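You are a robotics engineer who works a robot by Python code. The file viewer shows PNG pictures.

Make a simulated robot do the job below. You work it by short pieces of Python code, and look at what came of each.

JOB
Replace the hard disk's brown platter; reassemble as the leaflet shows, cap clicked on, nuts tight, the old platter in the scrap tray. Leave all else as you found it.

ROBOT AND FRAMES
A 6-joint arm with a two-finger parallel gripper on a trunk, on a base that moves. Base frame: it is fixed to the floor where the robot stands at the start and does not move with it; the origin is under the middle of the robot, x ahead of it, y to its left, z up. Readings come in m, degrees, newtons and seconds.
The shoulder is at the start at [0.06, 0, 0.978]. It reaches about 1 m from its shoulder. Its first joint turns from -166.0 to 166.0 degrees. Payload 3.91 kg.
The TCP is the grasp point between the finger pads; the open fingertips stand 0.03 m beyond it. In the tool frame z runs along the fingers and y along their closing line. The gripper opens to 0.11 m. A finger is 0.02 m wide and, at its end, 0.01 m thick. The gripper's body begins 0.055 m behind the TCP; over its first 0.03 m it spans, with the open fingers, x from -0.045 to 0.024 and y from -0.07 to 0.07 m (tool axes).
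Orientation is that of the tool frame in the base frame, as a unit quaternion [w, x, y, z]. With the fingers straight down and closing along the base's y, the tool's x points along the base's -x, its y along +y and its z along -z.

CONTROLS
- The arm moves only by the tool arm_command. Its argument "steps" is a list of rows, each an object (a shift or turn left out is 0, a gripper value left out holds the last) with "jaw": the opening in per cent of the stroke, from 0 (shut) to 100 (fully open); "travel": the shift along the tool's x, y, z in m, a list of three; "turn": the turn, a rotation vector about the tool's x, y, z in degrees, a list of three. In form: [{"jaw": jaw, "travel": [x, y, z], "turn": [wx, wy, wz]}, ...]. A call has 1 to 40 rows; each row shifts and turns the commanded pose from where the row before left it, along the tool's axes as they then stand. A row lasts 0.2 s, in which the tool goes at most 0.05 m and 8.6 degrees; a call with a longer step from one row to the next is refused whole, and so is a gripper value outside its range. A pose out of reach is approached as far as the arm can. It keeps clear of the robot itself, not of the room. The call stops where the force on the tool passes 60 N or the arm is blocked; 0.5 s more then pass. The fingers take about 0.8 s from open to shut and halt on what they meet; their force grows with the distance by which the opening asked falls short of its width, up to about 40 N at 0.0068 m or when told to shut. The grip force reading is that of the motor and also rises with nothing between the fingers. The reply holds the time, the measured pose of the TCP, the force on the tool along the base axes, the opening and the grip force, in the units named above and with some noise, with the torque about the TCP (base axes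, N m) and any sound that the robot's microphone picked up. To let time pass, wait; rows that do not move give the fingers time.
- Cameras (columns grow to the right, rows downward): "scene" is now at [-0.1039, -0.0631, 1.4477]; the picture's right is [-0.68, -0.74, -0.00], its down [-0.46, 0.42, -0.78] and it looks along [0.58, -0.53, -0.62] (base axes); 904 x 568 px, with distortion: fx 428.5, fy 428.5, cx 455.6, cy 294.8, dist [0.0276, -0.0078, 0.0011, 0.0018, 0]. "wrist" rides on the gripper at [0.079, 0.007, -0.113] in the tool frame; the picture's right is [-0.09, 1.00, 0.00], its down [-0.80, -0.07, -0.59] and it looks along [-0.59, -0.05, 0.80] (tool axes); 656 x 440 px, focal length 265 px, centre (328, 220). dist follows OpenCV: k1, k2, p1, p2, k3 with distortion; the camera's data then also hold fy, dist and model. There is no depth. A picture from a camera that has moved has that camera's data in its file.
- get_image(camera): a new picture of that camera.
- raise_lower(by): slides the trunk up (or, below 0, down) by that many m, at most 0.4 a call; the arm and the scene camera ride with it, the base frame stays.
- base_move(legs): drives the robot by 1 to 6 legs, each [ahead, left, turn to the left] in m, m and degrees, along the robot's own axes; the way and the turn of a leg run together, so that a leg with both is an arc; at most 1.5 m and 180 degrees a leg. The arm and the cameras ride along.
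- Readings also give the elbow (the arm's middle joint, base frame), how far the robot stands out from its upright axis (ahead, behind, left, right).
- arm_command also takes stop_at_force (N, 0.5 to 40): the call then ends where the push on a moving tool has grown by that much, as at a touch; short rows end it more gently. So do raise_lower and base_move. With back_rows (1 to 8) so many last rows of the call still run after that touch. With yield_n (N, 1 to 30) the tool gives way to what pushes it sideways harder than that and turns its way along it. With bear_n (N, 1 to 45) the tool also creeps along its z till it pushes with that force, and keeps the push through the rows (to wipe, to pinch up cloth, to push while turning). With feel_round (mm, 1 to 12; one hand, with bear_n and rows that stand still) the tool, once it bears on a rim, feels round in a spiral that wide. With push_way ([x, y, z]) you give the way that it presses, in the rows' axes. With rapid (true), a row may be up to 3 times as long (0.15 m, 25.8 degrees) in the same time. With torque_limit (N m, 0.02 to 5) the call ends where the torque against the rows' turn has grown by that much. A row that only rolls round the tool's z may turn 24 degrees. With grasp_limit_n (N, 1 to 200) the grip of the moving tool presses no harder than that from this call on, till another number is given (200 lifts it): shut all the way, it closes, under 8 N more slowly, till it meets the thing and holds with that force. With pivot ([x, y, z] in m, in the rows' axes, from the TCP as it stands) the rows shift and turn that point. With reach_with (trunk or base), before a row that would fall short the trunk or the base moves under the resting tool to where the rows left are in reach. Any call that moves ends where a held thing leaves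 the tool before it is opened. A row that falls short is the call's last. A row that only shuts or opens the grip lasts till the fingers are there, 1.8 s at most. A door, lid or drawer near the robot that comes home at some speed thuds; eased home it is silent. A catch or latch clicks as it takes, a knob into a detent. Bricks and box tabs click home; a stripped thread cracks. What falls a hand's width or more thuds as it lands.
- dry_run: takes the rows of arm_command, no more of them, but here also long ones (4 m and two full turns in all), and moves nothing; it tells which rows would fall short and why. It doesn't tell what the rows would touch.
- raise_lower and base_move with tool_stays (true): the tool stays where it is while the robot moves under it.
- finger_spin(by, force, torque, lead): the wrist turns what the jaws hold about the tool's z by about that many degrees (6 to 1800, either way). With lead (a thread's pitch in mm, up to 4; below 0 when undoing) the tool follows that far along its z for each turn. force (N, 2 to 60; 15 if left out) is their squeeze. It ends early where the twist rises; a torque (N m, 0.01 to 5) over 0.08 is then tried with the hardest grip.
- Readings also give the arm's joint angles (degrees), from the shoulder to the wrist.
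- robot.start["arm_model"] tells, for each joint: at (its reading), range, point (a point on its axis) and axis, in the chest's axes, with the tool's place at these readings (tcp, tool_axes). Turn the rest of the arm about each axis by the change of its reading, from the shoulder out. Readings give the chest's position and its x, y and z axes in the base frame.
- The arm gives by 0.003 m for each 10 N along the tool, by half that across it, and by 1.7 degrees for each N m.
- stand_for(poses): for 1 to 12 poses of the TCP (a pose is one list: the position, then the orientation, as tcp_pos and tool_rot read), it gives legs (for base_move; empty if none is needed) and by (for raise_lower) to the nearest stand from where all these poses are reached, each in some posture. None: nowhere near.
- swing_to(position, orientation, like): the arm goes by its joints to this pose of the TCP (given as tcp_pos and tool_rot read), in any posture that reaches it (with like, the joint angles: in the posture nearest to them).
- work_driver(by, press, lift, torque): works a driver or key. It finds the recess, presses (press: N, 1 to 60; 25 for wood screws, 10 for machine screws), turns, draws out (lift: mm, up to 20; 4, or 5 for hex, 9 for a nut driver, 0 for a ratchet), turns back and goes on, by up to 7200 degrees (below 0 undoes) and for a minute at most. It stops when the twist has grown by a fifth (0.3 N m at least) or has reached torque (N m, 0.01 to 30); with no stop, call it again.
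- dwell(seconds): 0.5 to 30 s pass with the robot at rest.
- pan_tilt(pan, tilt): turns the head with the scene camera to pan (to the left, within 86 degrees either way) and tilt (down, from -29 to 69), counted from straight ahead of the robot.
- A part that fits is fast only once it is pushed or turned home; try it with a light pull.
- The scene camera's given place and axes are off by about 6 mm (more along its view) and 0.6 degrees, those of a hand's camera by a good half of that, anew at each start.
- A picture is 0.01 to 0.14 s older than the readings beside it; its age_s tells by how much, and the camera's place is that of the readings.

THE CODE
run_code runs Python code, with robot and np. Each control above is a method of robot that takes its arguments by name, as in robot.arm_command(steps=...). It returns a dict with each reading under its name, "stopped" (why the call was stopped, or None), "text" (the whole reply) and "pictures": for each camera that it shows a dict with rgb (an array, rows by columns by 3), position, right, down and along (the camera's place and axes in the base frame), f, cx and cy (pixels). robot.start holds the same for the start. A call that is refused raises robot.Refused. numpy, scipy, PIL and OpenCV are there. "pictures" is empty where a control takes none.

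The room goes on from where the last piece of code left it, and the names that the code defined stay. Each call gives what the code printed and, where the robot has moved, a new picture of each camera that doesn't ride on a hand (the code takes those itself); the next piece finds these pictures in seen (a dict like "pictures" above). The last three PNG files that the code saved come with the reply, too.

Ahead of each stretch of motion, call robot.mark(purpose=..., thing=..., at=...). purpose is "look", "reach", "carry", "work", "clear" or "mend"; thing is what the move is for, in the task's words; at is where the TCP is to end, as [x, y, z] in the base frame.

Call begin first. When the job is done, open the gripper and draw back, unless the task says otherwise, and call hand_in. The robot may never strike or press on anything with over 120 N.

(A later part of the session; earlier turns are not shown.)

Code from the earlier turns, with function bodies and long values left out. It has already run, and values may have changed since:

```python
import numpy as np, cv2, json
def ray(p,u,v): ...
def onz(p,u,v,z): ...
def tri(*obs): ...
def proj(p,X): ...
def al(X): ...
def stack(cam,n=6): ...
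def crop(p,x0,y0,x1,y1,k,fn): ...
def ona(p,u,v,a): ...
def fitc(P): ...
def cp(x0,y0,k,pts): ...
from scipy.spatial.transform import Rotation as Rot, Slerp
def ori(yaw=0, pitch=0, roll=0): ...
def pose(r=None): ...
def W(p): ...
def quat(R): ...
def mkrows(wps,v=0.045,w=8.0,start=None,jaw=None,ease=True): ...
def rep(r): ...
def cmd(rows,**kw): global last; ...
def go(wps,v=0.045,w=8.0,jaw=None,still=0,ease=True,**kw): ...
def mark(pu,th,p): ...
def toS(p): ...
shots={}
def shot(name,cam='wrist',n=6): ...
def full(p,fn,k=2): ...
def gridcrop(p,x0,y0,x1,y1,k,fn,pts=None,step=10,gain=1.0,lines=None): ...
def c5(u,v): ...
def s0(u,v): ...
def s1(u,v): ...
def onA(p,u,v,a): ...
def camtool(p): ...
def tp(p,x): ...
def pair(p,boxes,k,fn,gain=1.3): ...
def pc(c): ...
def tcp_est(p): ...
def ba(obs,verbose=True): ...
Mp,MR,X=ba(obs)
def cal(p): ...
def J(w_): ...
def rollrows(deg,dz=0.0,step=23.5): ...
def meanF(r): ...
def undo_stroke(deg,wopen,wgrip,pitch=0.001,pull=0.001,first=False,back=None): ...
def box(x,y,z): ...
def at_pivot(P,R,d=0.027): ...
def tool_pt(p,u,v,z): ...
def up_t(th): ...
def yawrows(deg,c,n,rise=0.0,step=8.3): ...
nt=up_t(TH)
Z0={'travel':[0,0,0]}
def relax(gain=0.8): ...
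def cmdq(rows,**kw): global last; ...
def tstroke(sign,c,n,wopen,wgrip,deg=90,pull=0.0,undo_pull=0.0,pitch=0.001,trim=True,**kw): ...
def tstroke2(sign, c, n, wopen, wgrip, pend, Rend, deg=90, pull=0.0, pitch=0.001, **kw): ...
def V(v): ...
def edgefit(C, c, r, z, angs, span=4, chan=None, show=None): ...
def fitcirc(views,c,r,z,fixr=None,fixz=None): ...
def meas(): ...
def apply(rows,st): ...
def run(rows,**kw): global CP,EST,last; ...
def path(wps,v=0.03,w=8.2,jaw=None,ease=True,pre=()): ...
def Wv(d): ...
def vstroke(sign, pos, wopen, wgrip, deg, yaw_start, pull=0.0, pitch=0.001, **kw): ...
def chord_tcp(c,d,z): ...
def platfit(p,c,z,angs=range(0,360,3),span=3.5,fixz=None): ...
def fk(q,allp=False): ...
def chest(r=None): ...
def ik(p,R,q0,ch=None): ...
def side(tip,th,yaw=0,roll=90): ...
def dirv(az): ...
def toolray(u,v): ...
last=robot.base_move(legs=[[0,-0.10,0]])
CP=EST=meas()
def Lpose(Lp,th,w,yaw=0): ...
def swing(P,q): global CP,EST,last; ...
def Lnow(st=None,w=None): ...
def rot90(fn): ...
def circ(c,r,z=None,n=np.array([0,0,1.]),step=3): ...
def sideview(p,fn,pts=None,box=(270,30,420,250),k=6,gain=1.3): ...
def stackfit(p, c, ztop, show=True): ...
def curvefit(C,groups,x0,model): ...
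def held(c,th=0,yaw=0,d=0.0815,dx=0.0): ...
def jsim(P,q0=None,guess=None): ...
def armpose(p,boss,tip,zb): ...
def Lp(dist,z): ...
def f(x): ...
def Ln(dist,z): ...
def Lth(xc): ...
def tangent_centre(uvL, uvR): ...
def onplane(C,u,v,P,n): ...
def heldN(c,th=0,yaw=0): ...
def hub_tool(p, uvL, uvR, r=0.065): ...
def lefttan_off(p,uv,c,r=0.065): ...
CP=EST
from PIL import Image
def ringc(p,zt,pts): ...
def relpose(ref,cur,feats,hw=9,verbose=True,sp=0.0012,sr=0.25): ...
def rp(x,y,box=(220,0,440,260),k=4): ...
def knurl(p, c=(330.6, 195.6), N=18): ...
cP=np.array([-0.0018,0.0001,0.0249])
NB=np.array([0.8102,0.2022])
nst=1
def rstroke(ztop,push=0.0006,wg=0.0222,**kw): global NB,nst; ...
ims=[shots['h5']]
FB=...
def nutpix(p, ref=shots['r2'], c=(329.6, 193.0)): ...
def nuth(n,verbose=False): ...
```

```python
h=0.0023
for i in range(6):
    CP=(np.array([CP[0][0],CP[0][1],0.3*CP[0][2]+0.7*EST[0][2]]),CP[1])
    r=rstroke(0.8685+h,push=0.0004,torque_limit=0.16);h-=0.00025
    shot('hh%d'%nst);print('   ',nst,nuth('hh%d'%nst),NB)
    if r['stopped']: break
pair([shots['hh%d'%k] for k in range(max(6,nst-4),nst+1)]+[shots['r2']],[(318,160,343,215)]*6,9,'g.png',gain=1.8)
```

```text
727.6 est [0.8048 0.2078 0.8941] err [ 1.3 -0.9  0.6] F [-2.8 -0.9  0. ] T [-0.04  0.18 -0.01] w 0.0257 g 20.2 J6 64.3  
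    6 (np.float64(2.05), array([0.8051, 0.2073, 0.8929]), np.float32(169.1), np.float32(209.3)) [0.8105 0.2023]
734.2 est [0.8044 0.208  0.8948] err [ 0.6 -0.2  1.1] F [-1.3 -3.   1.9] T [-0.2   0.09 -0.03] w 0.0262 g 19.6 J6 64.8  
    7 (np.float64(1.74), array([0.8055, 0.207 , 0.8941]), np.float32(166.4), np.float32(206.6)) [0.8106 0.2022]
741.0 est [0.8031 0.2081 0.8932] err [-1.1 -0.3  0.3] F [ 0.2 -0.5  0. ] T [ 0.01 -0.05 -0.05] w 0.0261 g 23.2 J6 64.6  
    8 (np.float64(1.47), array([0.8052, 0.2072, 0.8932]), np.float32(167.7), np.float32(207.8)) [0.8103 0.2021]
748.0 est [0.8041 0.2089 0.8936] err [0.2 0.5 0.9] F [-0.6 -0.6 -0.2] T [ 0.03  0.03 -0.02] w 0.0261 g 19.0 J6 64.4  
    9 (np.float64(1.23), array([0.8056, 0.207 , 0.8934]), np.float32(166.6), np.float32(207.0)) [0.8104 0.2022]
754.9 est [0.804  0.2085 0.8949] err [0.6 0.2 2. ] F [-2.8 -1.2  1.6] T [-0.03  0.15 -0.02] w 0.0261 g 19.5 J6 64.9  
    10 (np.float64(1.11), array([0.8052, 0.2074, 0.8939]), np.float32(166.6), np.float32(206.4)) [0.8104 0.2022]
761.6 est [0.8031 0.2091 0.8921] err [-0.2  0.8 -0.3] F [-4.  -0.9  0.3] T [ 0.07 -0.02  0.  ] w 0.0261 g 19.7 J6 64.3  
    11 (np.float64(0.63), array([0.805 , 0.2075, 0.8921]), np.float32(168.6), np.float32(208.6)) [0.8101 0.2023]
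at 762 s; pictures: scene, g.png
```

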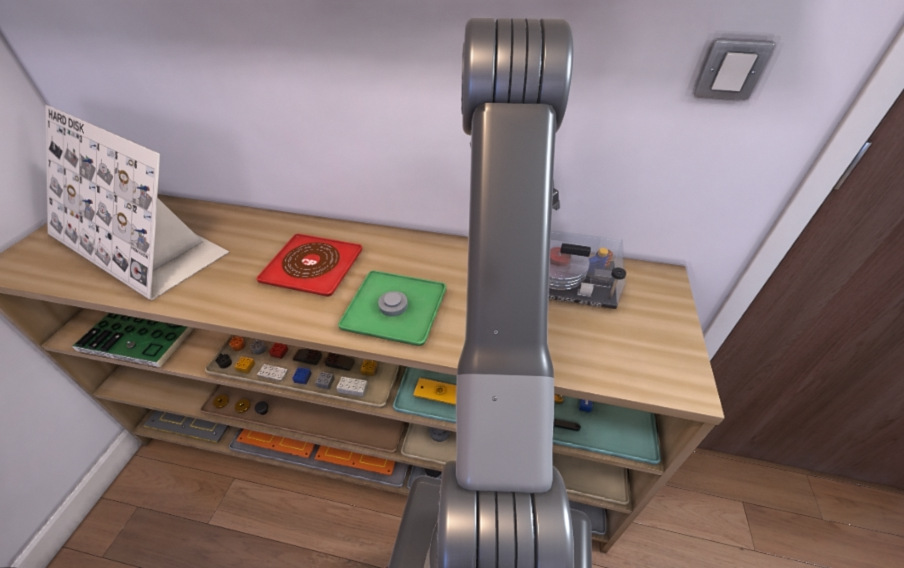

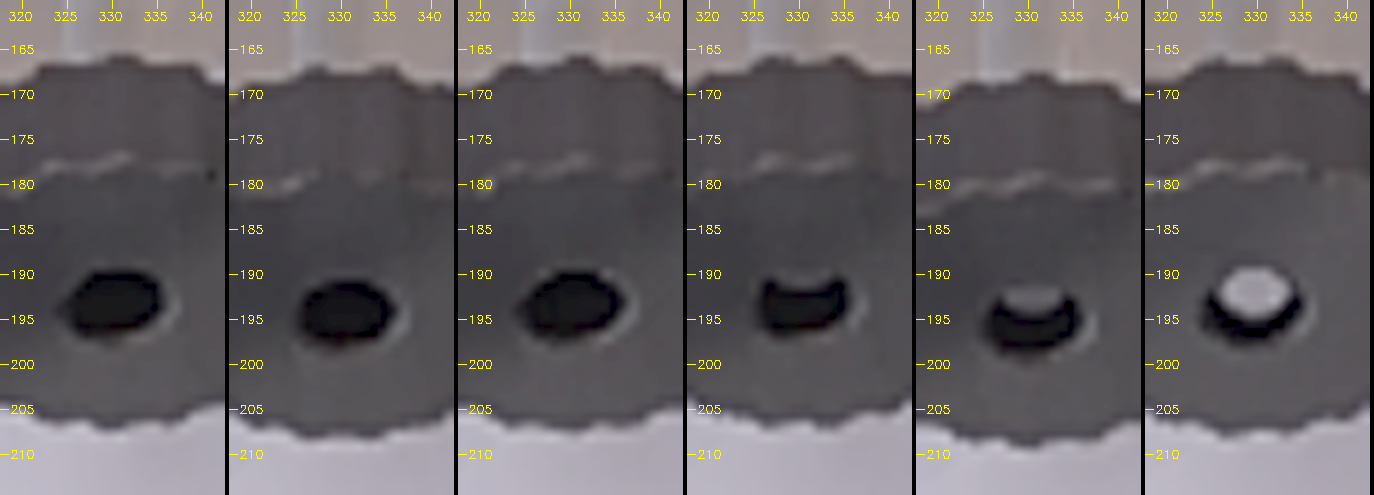

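```python
h=0.0008
for i in range(7):
    CP=(np.array([CP[0][0],CP[0][1],0.3*CP[0][2]+0.7*EST[0][2]]),CP[1])
    r=rstroke(0.8683+max(h,-0.0003),push=0.0003,torque_limit=0.14);h-=0.00025
    shot('hh%d'%nst)
    if r['stopped'] or r['ft_torque'][2]>0.11: break
    print('   ',nst,nuth('hh%d'%nst),NB)
pair([shots['hh%d'%k] for k in range(nst-4,nst+1)]+[shots['r2']],[(318,160,343,215)]*6,9,'g.png',gain=1.8)
print(nst,np.degrees(np.arctan2(-EST[1][1,0],-EST[1][0,0])))
```

```text
769.0 est [0.804  0.2086 0.8925] err [ 0.3 -0.   0.7] F [ 1.   0.1 -0.1] T [ 0.04  0.   -0.03] w 0.0261 g 19.7 J6 64.6  
    12 (np.float64(0.52), array([0.8052, 0.2073, 0.8929]), np.float32(167.0), np.float32(206.9)) [0.8102 0.2024]
775.9 est [0.8034 0.2095 0.8944] err [-0.2  0.6  2.8] F [-0.9  1.7  0. ] T [-0.04  0.13  0.04] w 0.0261 g 19.6 J6 64.6  
    13 (np.float64(0.25), array([0.8047, 0.2078, 0.8936]), np.float32(166.6), np.float32(206.5)) [0.8101 0.2026]
782.9 est [0.8038 0.2087 0.8924] err [ 0.1 -0.2  1. ] F [ 0.2  0.  -0.1] T [ 0.03 -0.01 -0.03] w 0.0261 g 19.7 J6 64.4  
    14 (np.float64(0.1), array([0.8049, 0.2074, 0.8922]), np.float32(167.8), np.float32(207.7)) [0.8102 0.2025]
789.5 est [0.8032 0.2088 0.8915] err [-0.5 -0.1  0.4] F [-0.8 -0.2  0.8] T [ 0.03 -0.03 -0.01] w 0.0261 g 19.7 J6 64.8  
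    15 (np.float64(-0.12), array([0.8048, 0.2075, 0.8912]), np.float32(168.8), np.float32(208.9)) [0.81   0.2025]
796.2 est [0.8033 0.2093 0.8911] err [0.3 0.1 0.1] F [-3.3  2.2  0. ] T [-0.04  0.21  0.07] w 0.0261 g 20.2 J6 64.7  
    16 (np.float64(-0.1), array([0.8044, 0.208 , 0.8908]), np.float32(170.2), np.float32(209.9)) [0.8099 0.2027]
801.5 est [0.8015 0.1993 0.8926] err [-2.2 -9.9  1.9] F [0.7 1.5 0.1] T [-0.17 -0.11 -0.13] w 0.0256 g 22.4 J6 -25.7 stopped in row 18: the torque grew by the amount asked; the commanded pose is now the measured one ['stopped in row 18: the torque grew by the amount asked; the commanded pose is now the measured one']
17 24.44780579047659
at 802 s; pictures: scene, g.png
```

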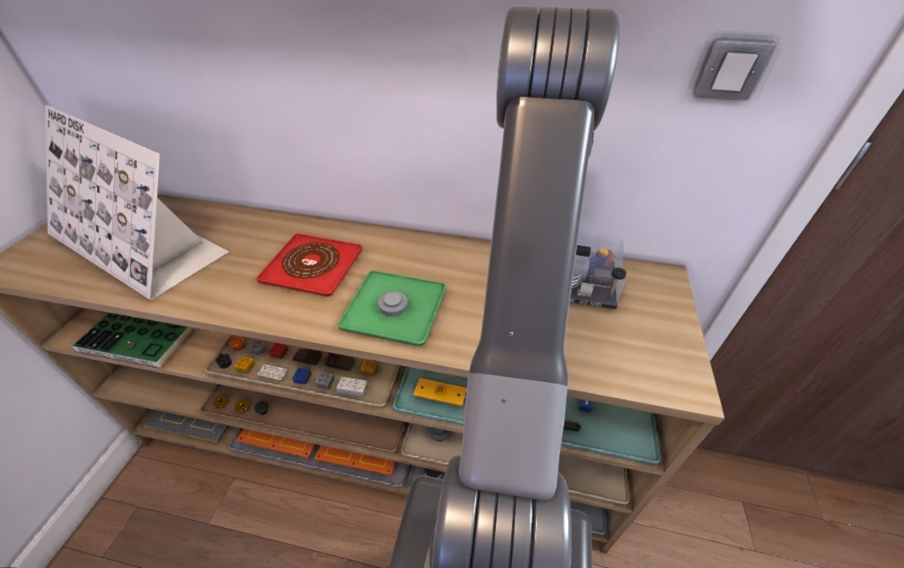

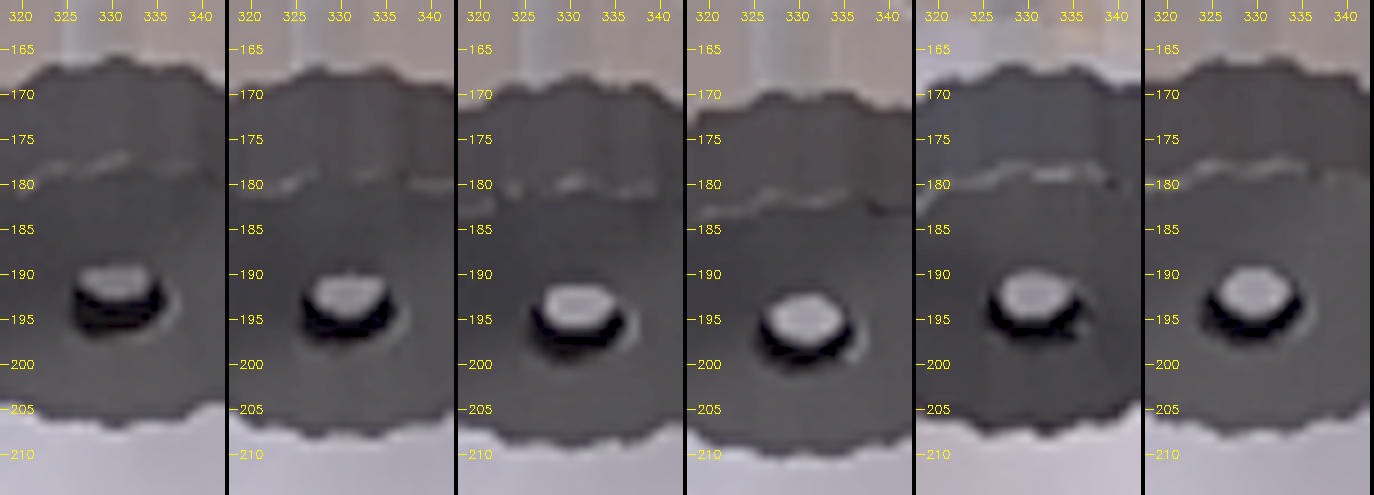

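```python
run([{'jaw':J(0.019)}]+yawrows(-9,cP,nt,0,step=1.5)+[Z0])
p=shot('h6');print(last['ft_torque'],np.degrees(np.arctan2(-EST[1][1,0],-EST[1][0,0])))
def knurl2(p,c,N=18):
    C=cal(p);t,R=C['est'];X=onz(C,*c,t[2]-0.0235);g=p['rgb'].astype(np.float32).mean(2)
    an=np.radians(np.arange(-55,56,1.));yw=np.arctan2(-R[1,0],-R[0,0]);out=[]
    for r_ in (0.0126,0.0130,0.0134):
        P=X+r_*np.c_[np.cos(an+yw),np.sin(an+yw),0*an];uv=proj(C,P).astype(np.float32)
        s_=cv2.remap(g,uv[None,:,0],uv[None,:,1],cv2.INTER_LINEAR)[0];out.append(s_-np.polyval(np.polyfit(an,s_,3),an))
    z_=(np.mean(out,0)*np.exp(-1j*N*an)).mean();ph=-np.degrees(np.angle(z_))/N
    return 'amp %.1f  phase in hand %.1f  in room %.1f'%(abs(z_),ph,(ph+np.degrees(yw))%20)
print(knurl2(shots['hh17'],(330.6,193.7)));print(knurl2(p,(330.6,193.7)))
pair([shots['hh17'],p,shots['r2']],[(305,160,355,220)]*3,9,'g.png',gain=1.6)
```

```text
803.3 est [0.8011 0.1998 0.8927] err [ 0.4 -0.9  0.3] F [-1.1  1.7 -1.1] T [-0.05 -0.07  0.26] w 0.0254 g 39.1 J6 -15.1  
[-0.08, 0.01, 0.26] 16.370220064672502
amp 14.7  phase in hand -9.2  in room 15.2
amp 13.7  phase in hand -9.1  in room 7.3
at 803 s; pictures: scene, g.png
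```

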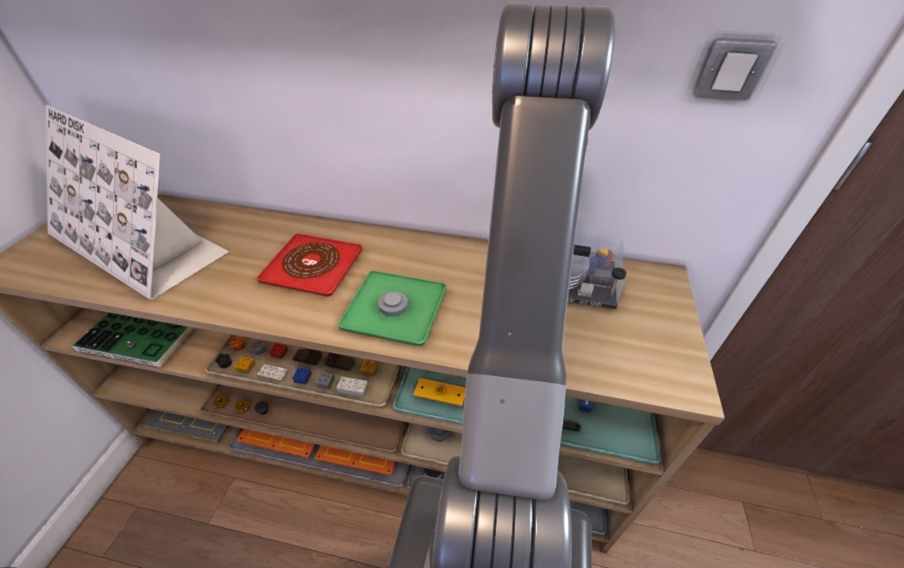

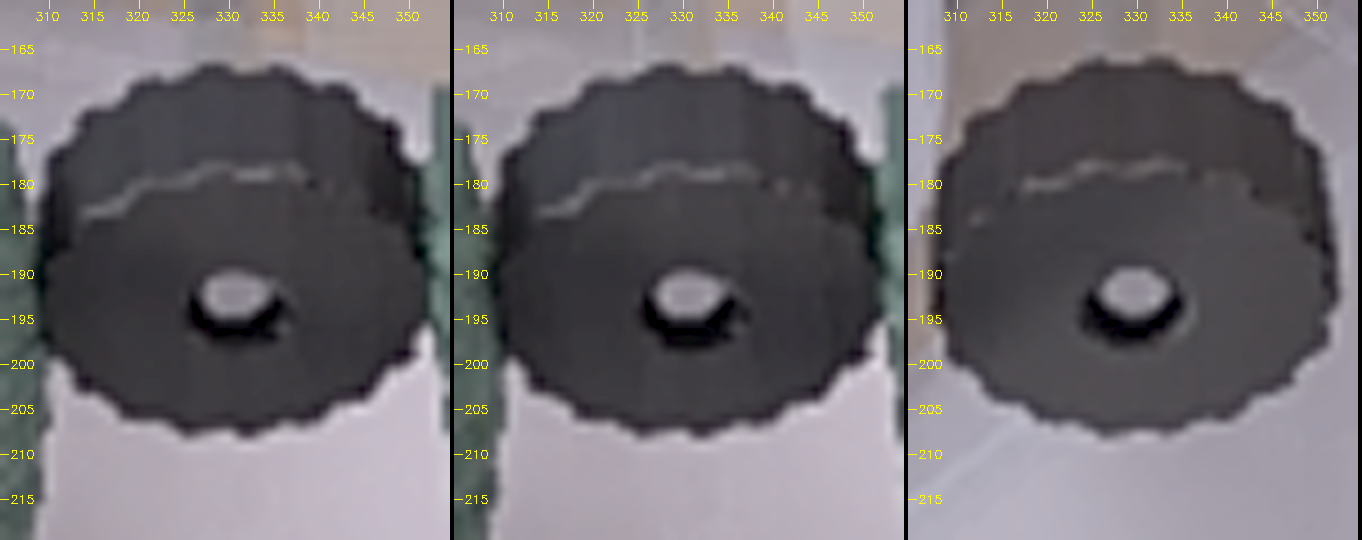

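```python
run(yawrows(-7.5,cP,nt,0,step=1.5)+[Z0])
p=shot('h7');print(last['ft_torque'],np.degrees(np.arctan2(-EST[1][1,0],-EST[1][0,0])))
print(knurl2(shots['h6'],(330.6,193.7)));print(knurl2(p,(330.6,193.7)))
pair([shots['h6'],p,shots['r2']],[(305,160,355,220)]*3,9,'g.png',gain=1.6)
```

```text
804.6 est [0.8003 0.2011 0.8928] err [-0.2 -0.7 -0.1] F [-1.3  3.1  0.3] T [-0.01  0.03  0.29] w 0.0254 g 39.3 J6 -4.9  
[0.02, 0.02, 0.29] 8.93354481665232
amp 13.7  phase in hand -9.1  in room 7.3
amp 5.0  phase in hand -4.8  in room 4.1
at 805 s; pictures: scene, g.png
```

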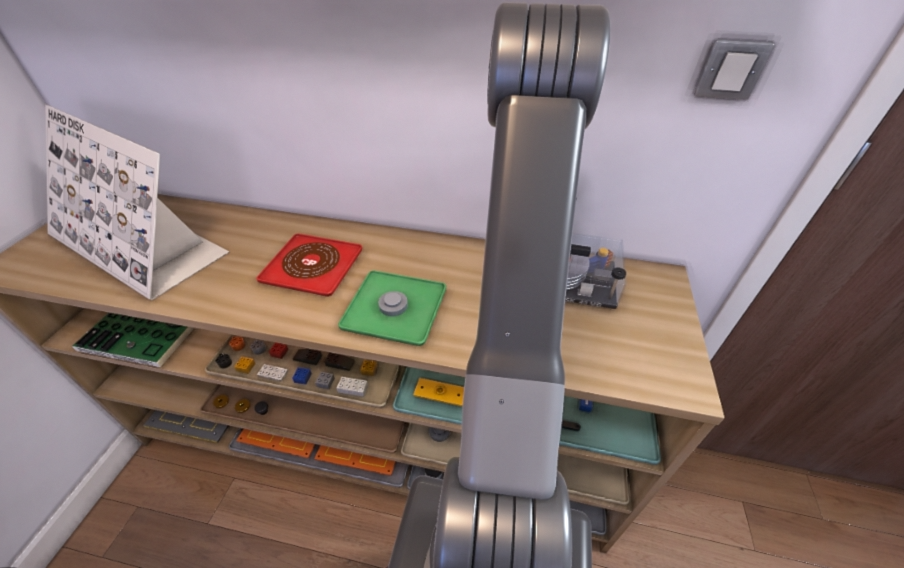

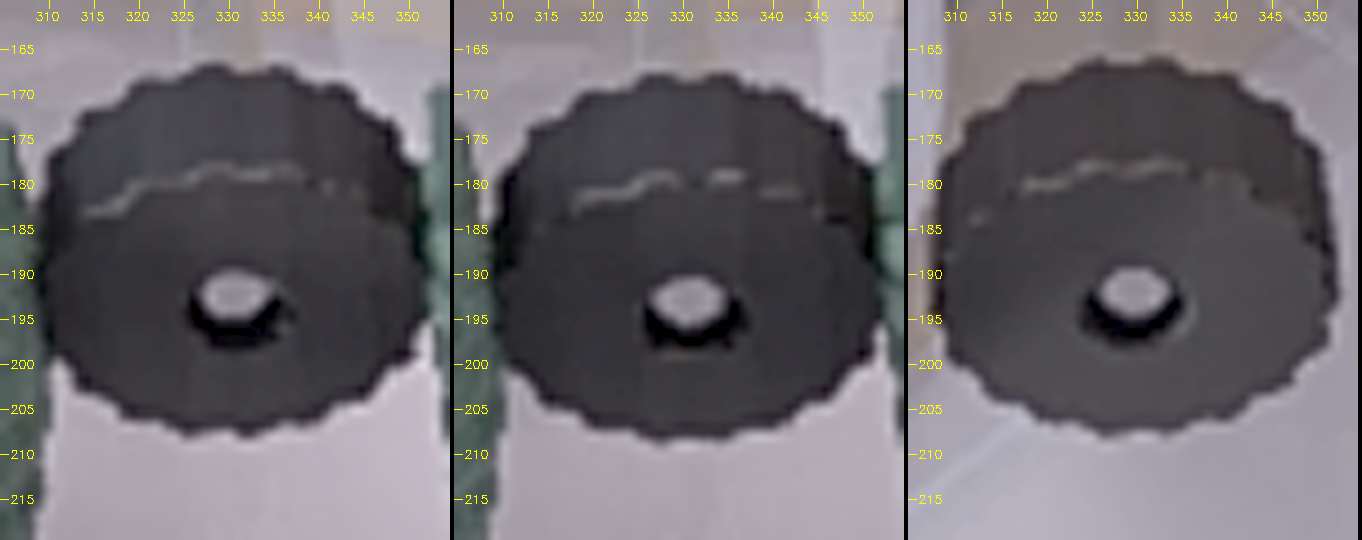

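```python
print(knurl2(shots['h7'],(330.9,194.4)))
r0=Wv((-0.0001,0.0003,-0.0002))
run([r0]+yawrows(-8,cP,nt,0,step=2)+[Z0])
p=shot('h8');print(last['ft_torque'],np.degrees(np.arctan2(-EST[1][1,0],-EST[1][0,0])))
def knurl3(p,N=18):
    # knurl phase from both the near (lower) and far (upper) outline; the nut's centre is fitted too
    C=cal(p);t,R=C['est'];g=p['rgb'].astype(np.float32).mean(2);yw=np.arctan2(-R[1,0],-R[0,0]);zt=t[2]-0.0235
    X=onz(C,330.7,194,zt);P=[];A=[]
    for an0,z in((0,zt),(180,zt-0.010)):
        for a_ in np.radians(np.arange(an0-50,an0+51,1.)):
            rr=np.linspace(0.0105,0.016,56);Q=np.c_[X[0]+rr*np.cos(a_+yw),X[1]+rr*np.sin(a_+yw),0*rr+z];uv=proj(C,Q).astype(np.float32)
            s_=cv2.remap(g,uv[None,:,0],uv[None,:,1],cv2.INTER_LINEAR)[0];th=(s_[:6].mean()+s_[-6:].mean())/2;i=np.argmax(s_>th)
            P.append(np.interp(th,s_[i-1:i+1],rr[i-1:i+1]));A.append(a_)
    P=np.array(P);A=np.array(A);near=(np.cos(A)>0)*1.0
    M=np.c_[near,1-near,near*np.cos(A),(1-near)*np.cos(A),np.sin(A),np.cos(N*A),np.sin(N*A)];x=np.linalg.lstsq(M,P,rcond=None)[0]
    ph=np.degrees(np.arctan2(x[-1],x[-2]))/N
    return 'amp %.2f mm  in hand %.1f  in room %.1f'%(np.hypot(x[-1],x[-2])*1000,ph,(ph+np.degrees(yw))%20)
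for n in('r2','hh16','hh17','h6','h7','h8'): print(n,knurl3(shots[n]))
pair([shots['h6'],shots['h7'],p],[(305,160,355,220)]*3,9,'g.png',gain=1.6)
```

```text
amp 10.9  phase in hand -5.5  in room 3.5
805.9 est [0.7996 0.2024 0.8921] err [-0.8 -0.5 -0.3] F [-0.1  1.9 -0.4] T [0.06 0.04 0.4 ] w 0.0254 g 39.1 J6 6.4  
[0.06, -0.03, 0.4] 1.0247064553003615
r2 amp 0.30 mm  in hand 6.8  in room 1.9
hh16 amp 0.03 mm  in hand -4.1  in room 10.9
hh17 amp 0.39 mm  in hand 1.1  in room 5.5
h6 amp 0.38 mm  in hand 1.3  in room 17.6
h7 amp 0.25 mm  in hand 5.1  in room 14.0
h8 amp 0.22 mm  in hand -9.7  in room 11.3
at 806 s; pictures: scene, g.png
```

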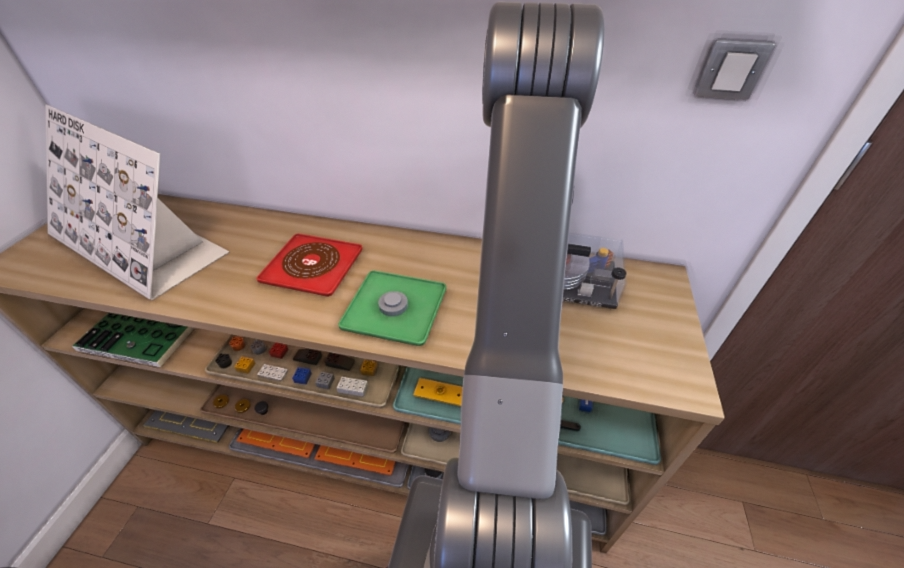

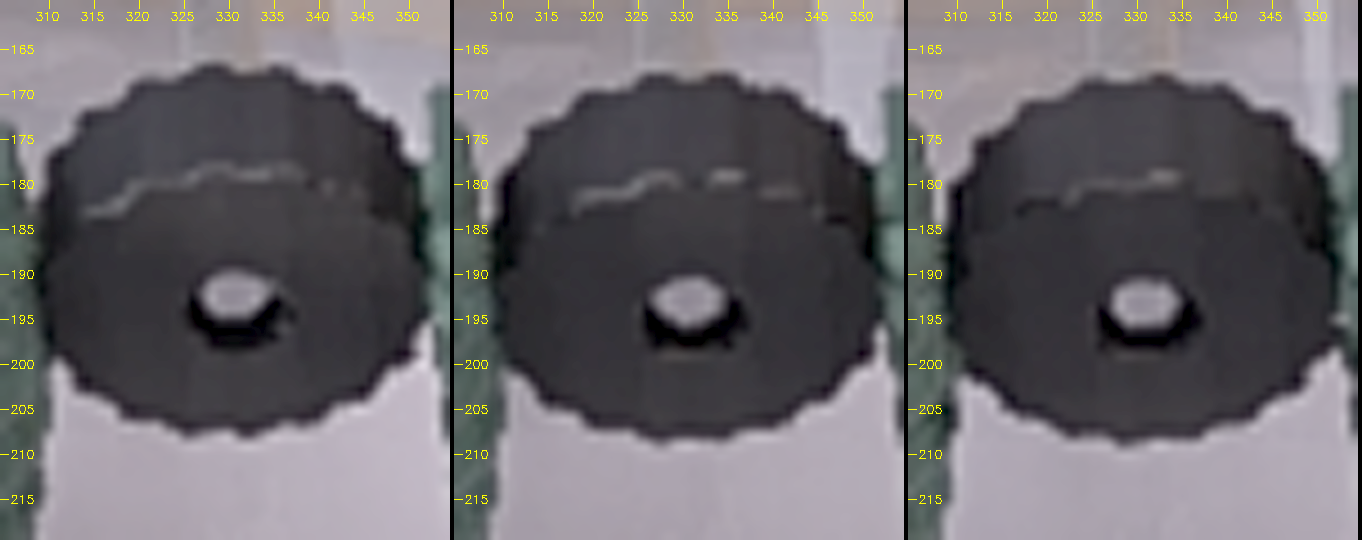

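```python
fin=np.array([0.60,0.27,0.98])
mark('clear','rear cover nut',fin)
rows=[{'jaw':J(0.036)},Z0]
w_=path([(CP[0]+np.array([-0.006,0,0.025]),CP[1]),(np.array([0.75,0.215,0.95]),ori(-3,16)),(fin,ori(-25,14))],v=0.035)
w_[2]['jaw']=100
run(rows+w_)
p=shot('z1');full(p,'w.png')
s=shot('zs','scene',6)
Image.fromarray(s['rgb'][180:380,230:720].astype(np.uint8)).resize((1960,800),Image.LANCZOS).save('s.png')
```

```text
809.5 est [0.6006 0.2706 0.9782] err [ 0.6  0.6 -1.8] F [0.9 0.6 0.2] T [-0.01 -0.02  0.  ] w 0.11 g 0.2 J6 54.4
at 810 s; pictures: scene, w.png, s.png
```

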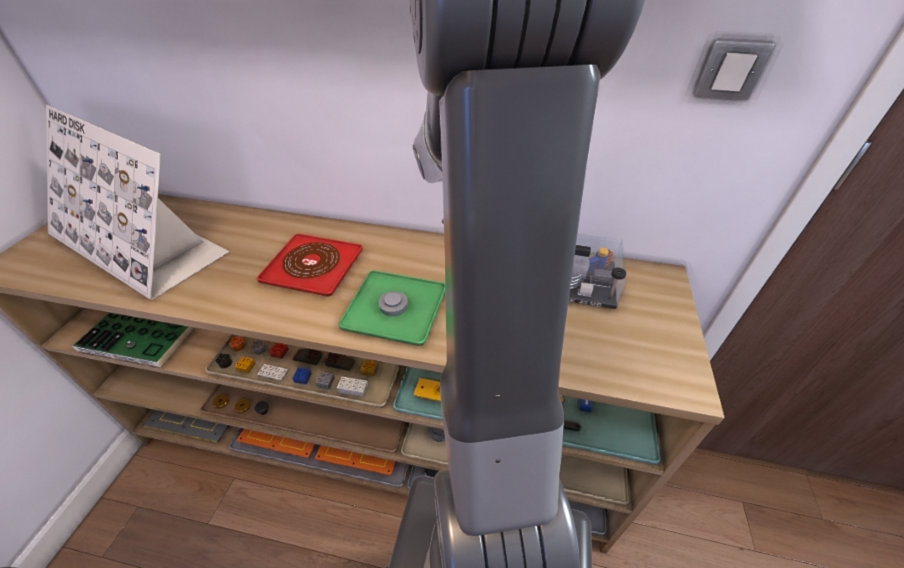

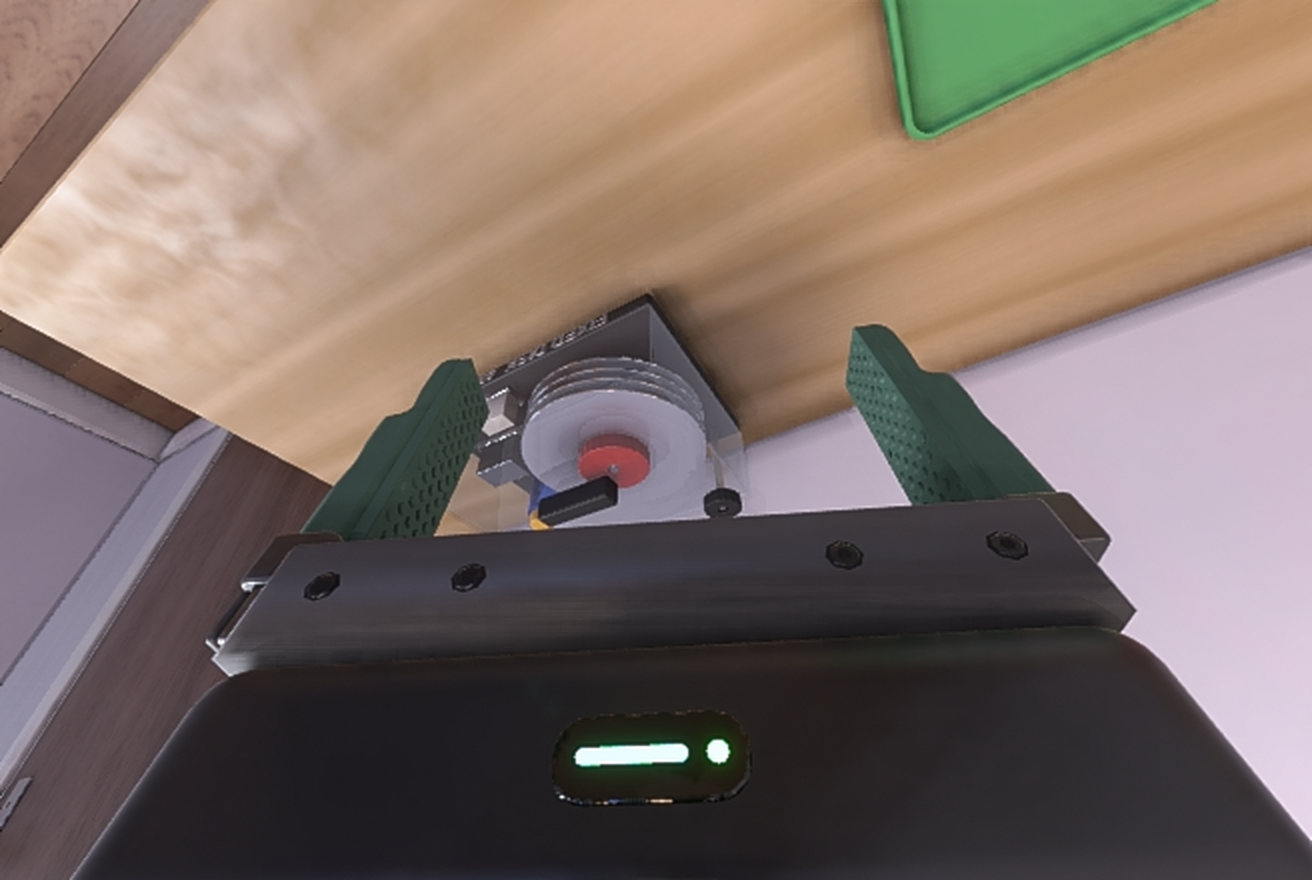

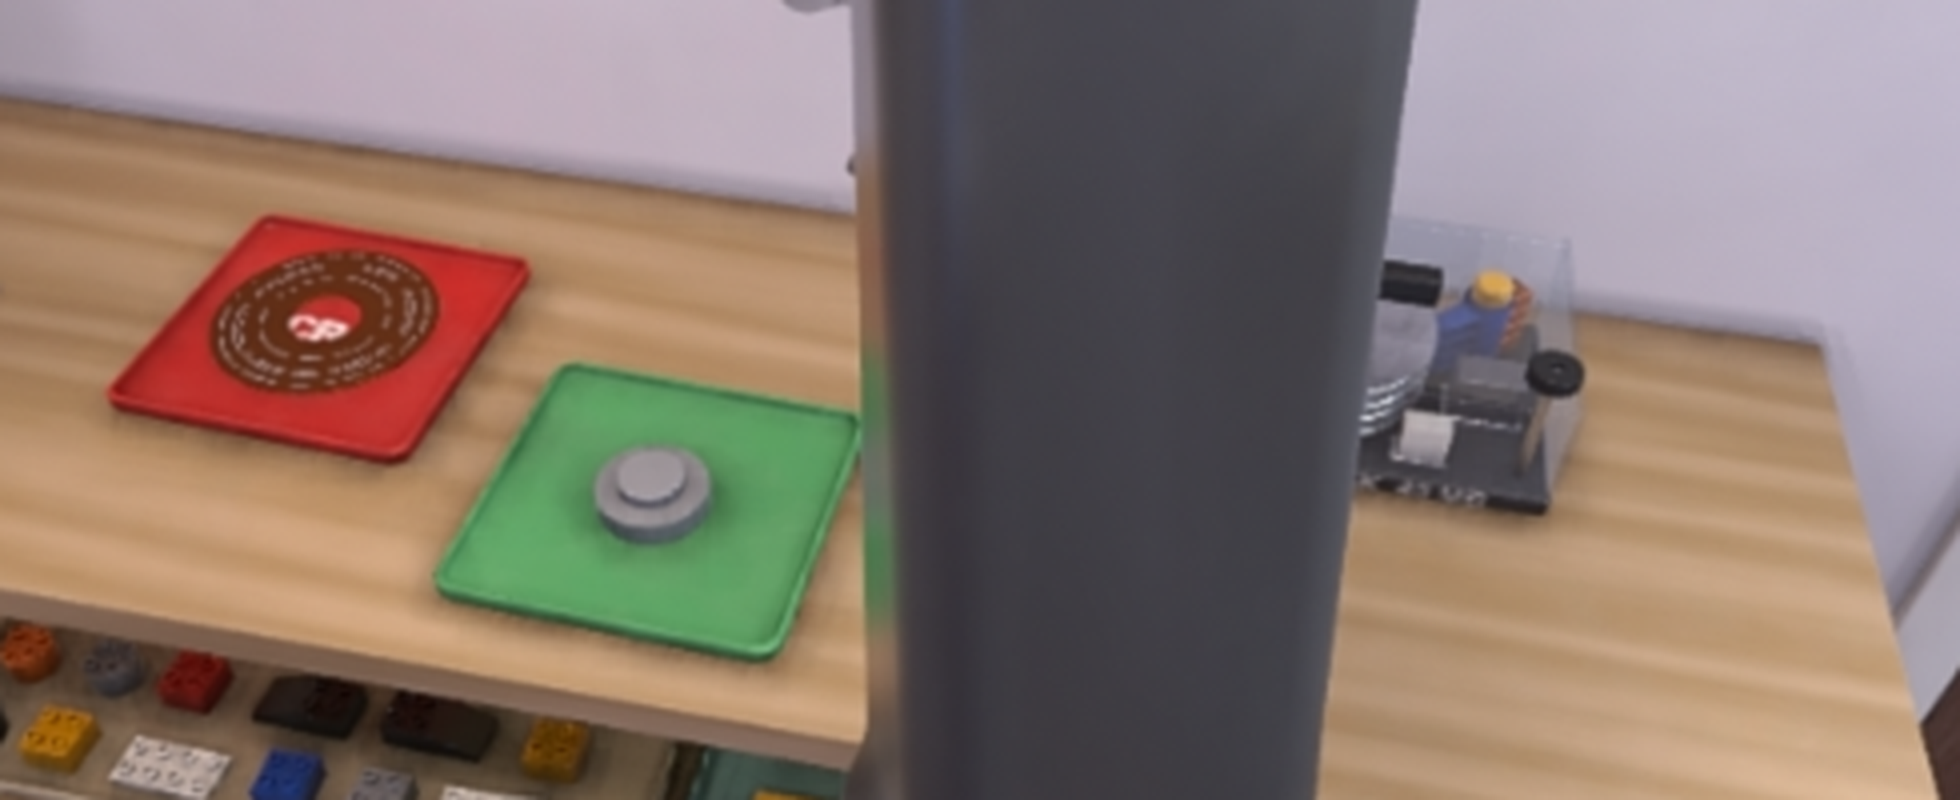

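```python
s=shot('zs','scene',12)
Image.fromarray(s['rgb'][100:305,35:170].astype(np.uint8)).resize((945,1435),Image.LANCZOS).save('s.png')
gridcrop(shots['z1'],220,130,400,275,7,'g.png',gain=1.2)
```

```text
at 810 s; pictures: s.png, g.png
```

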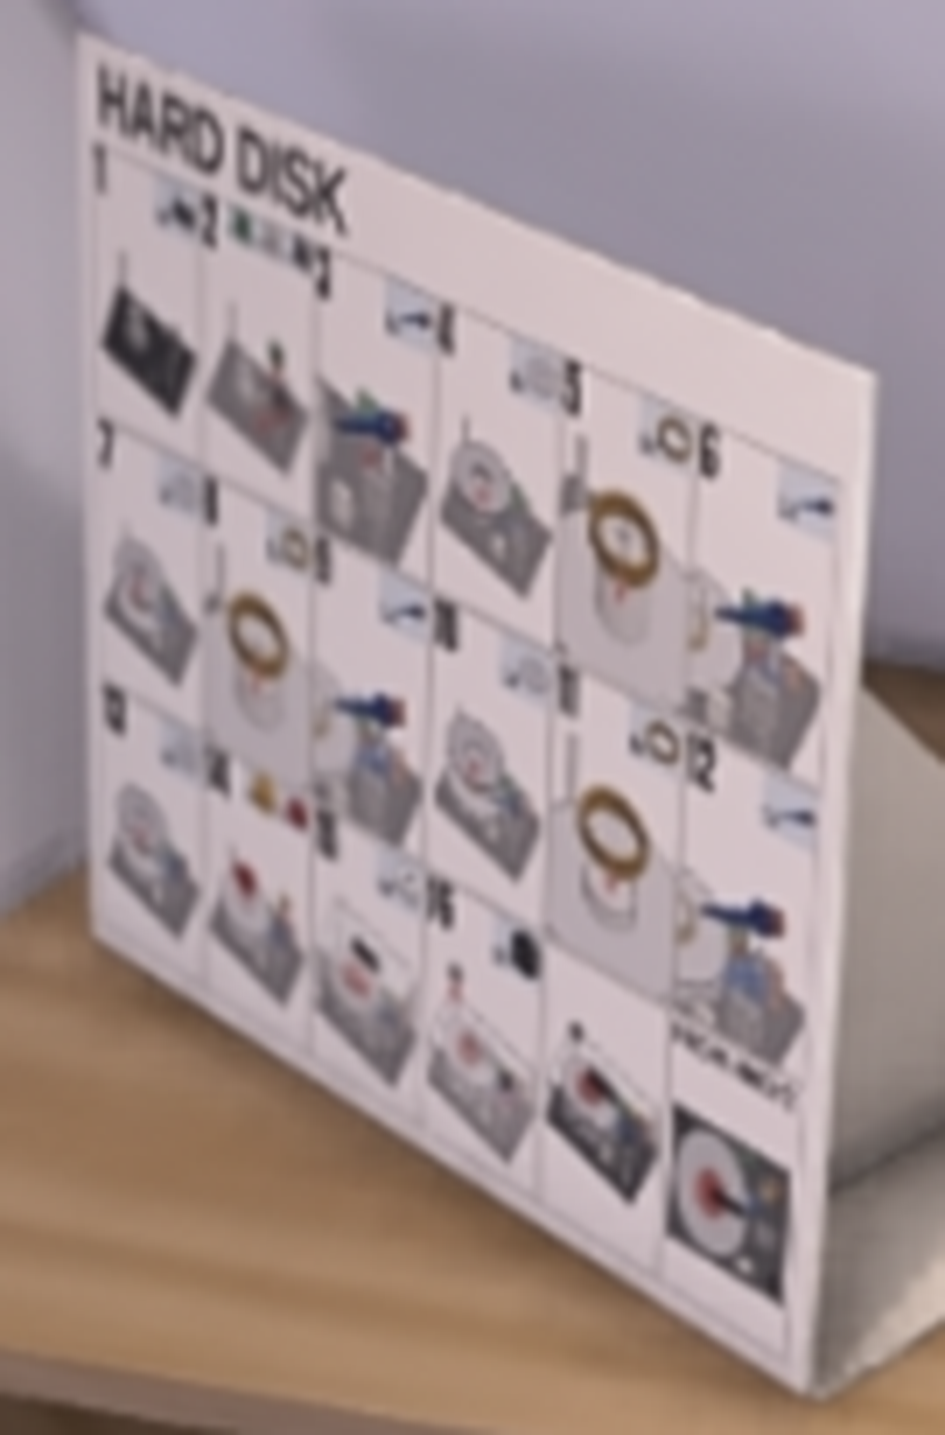

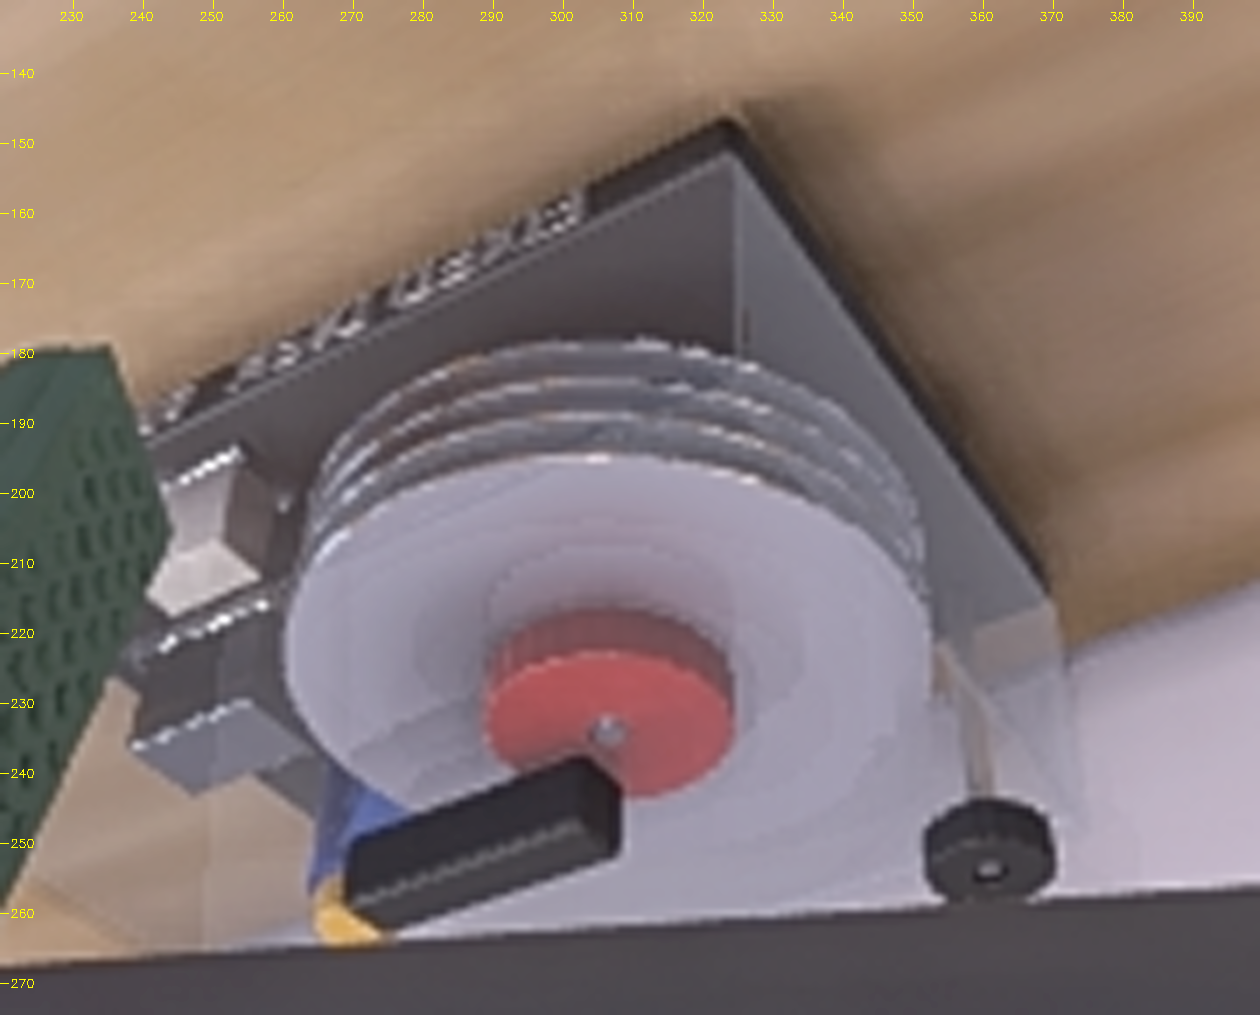

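Request:
hand_in()

```text
Handed in.
```

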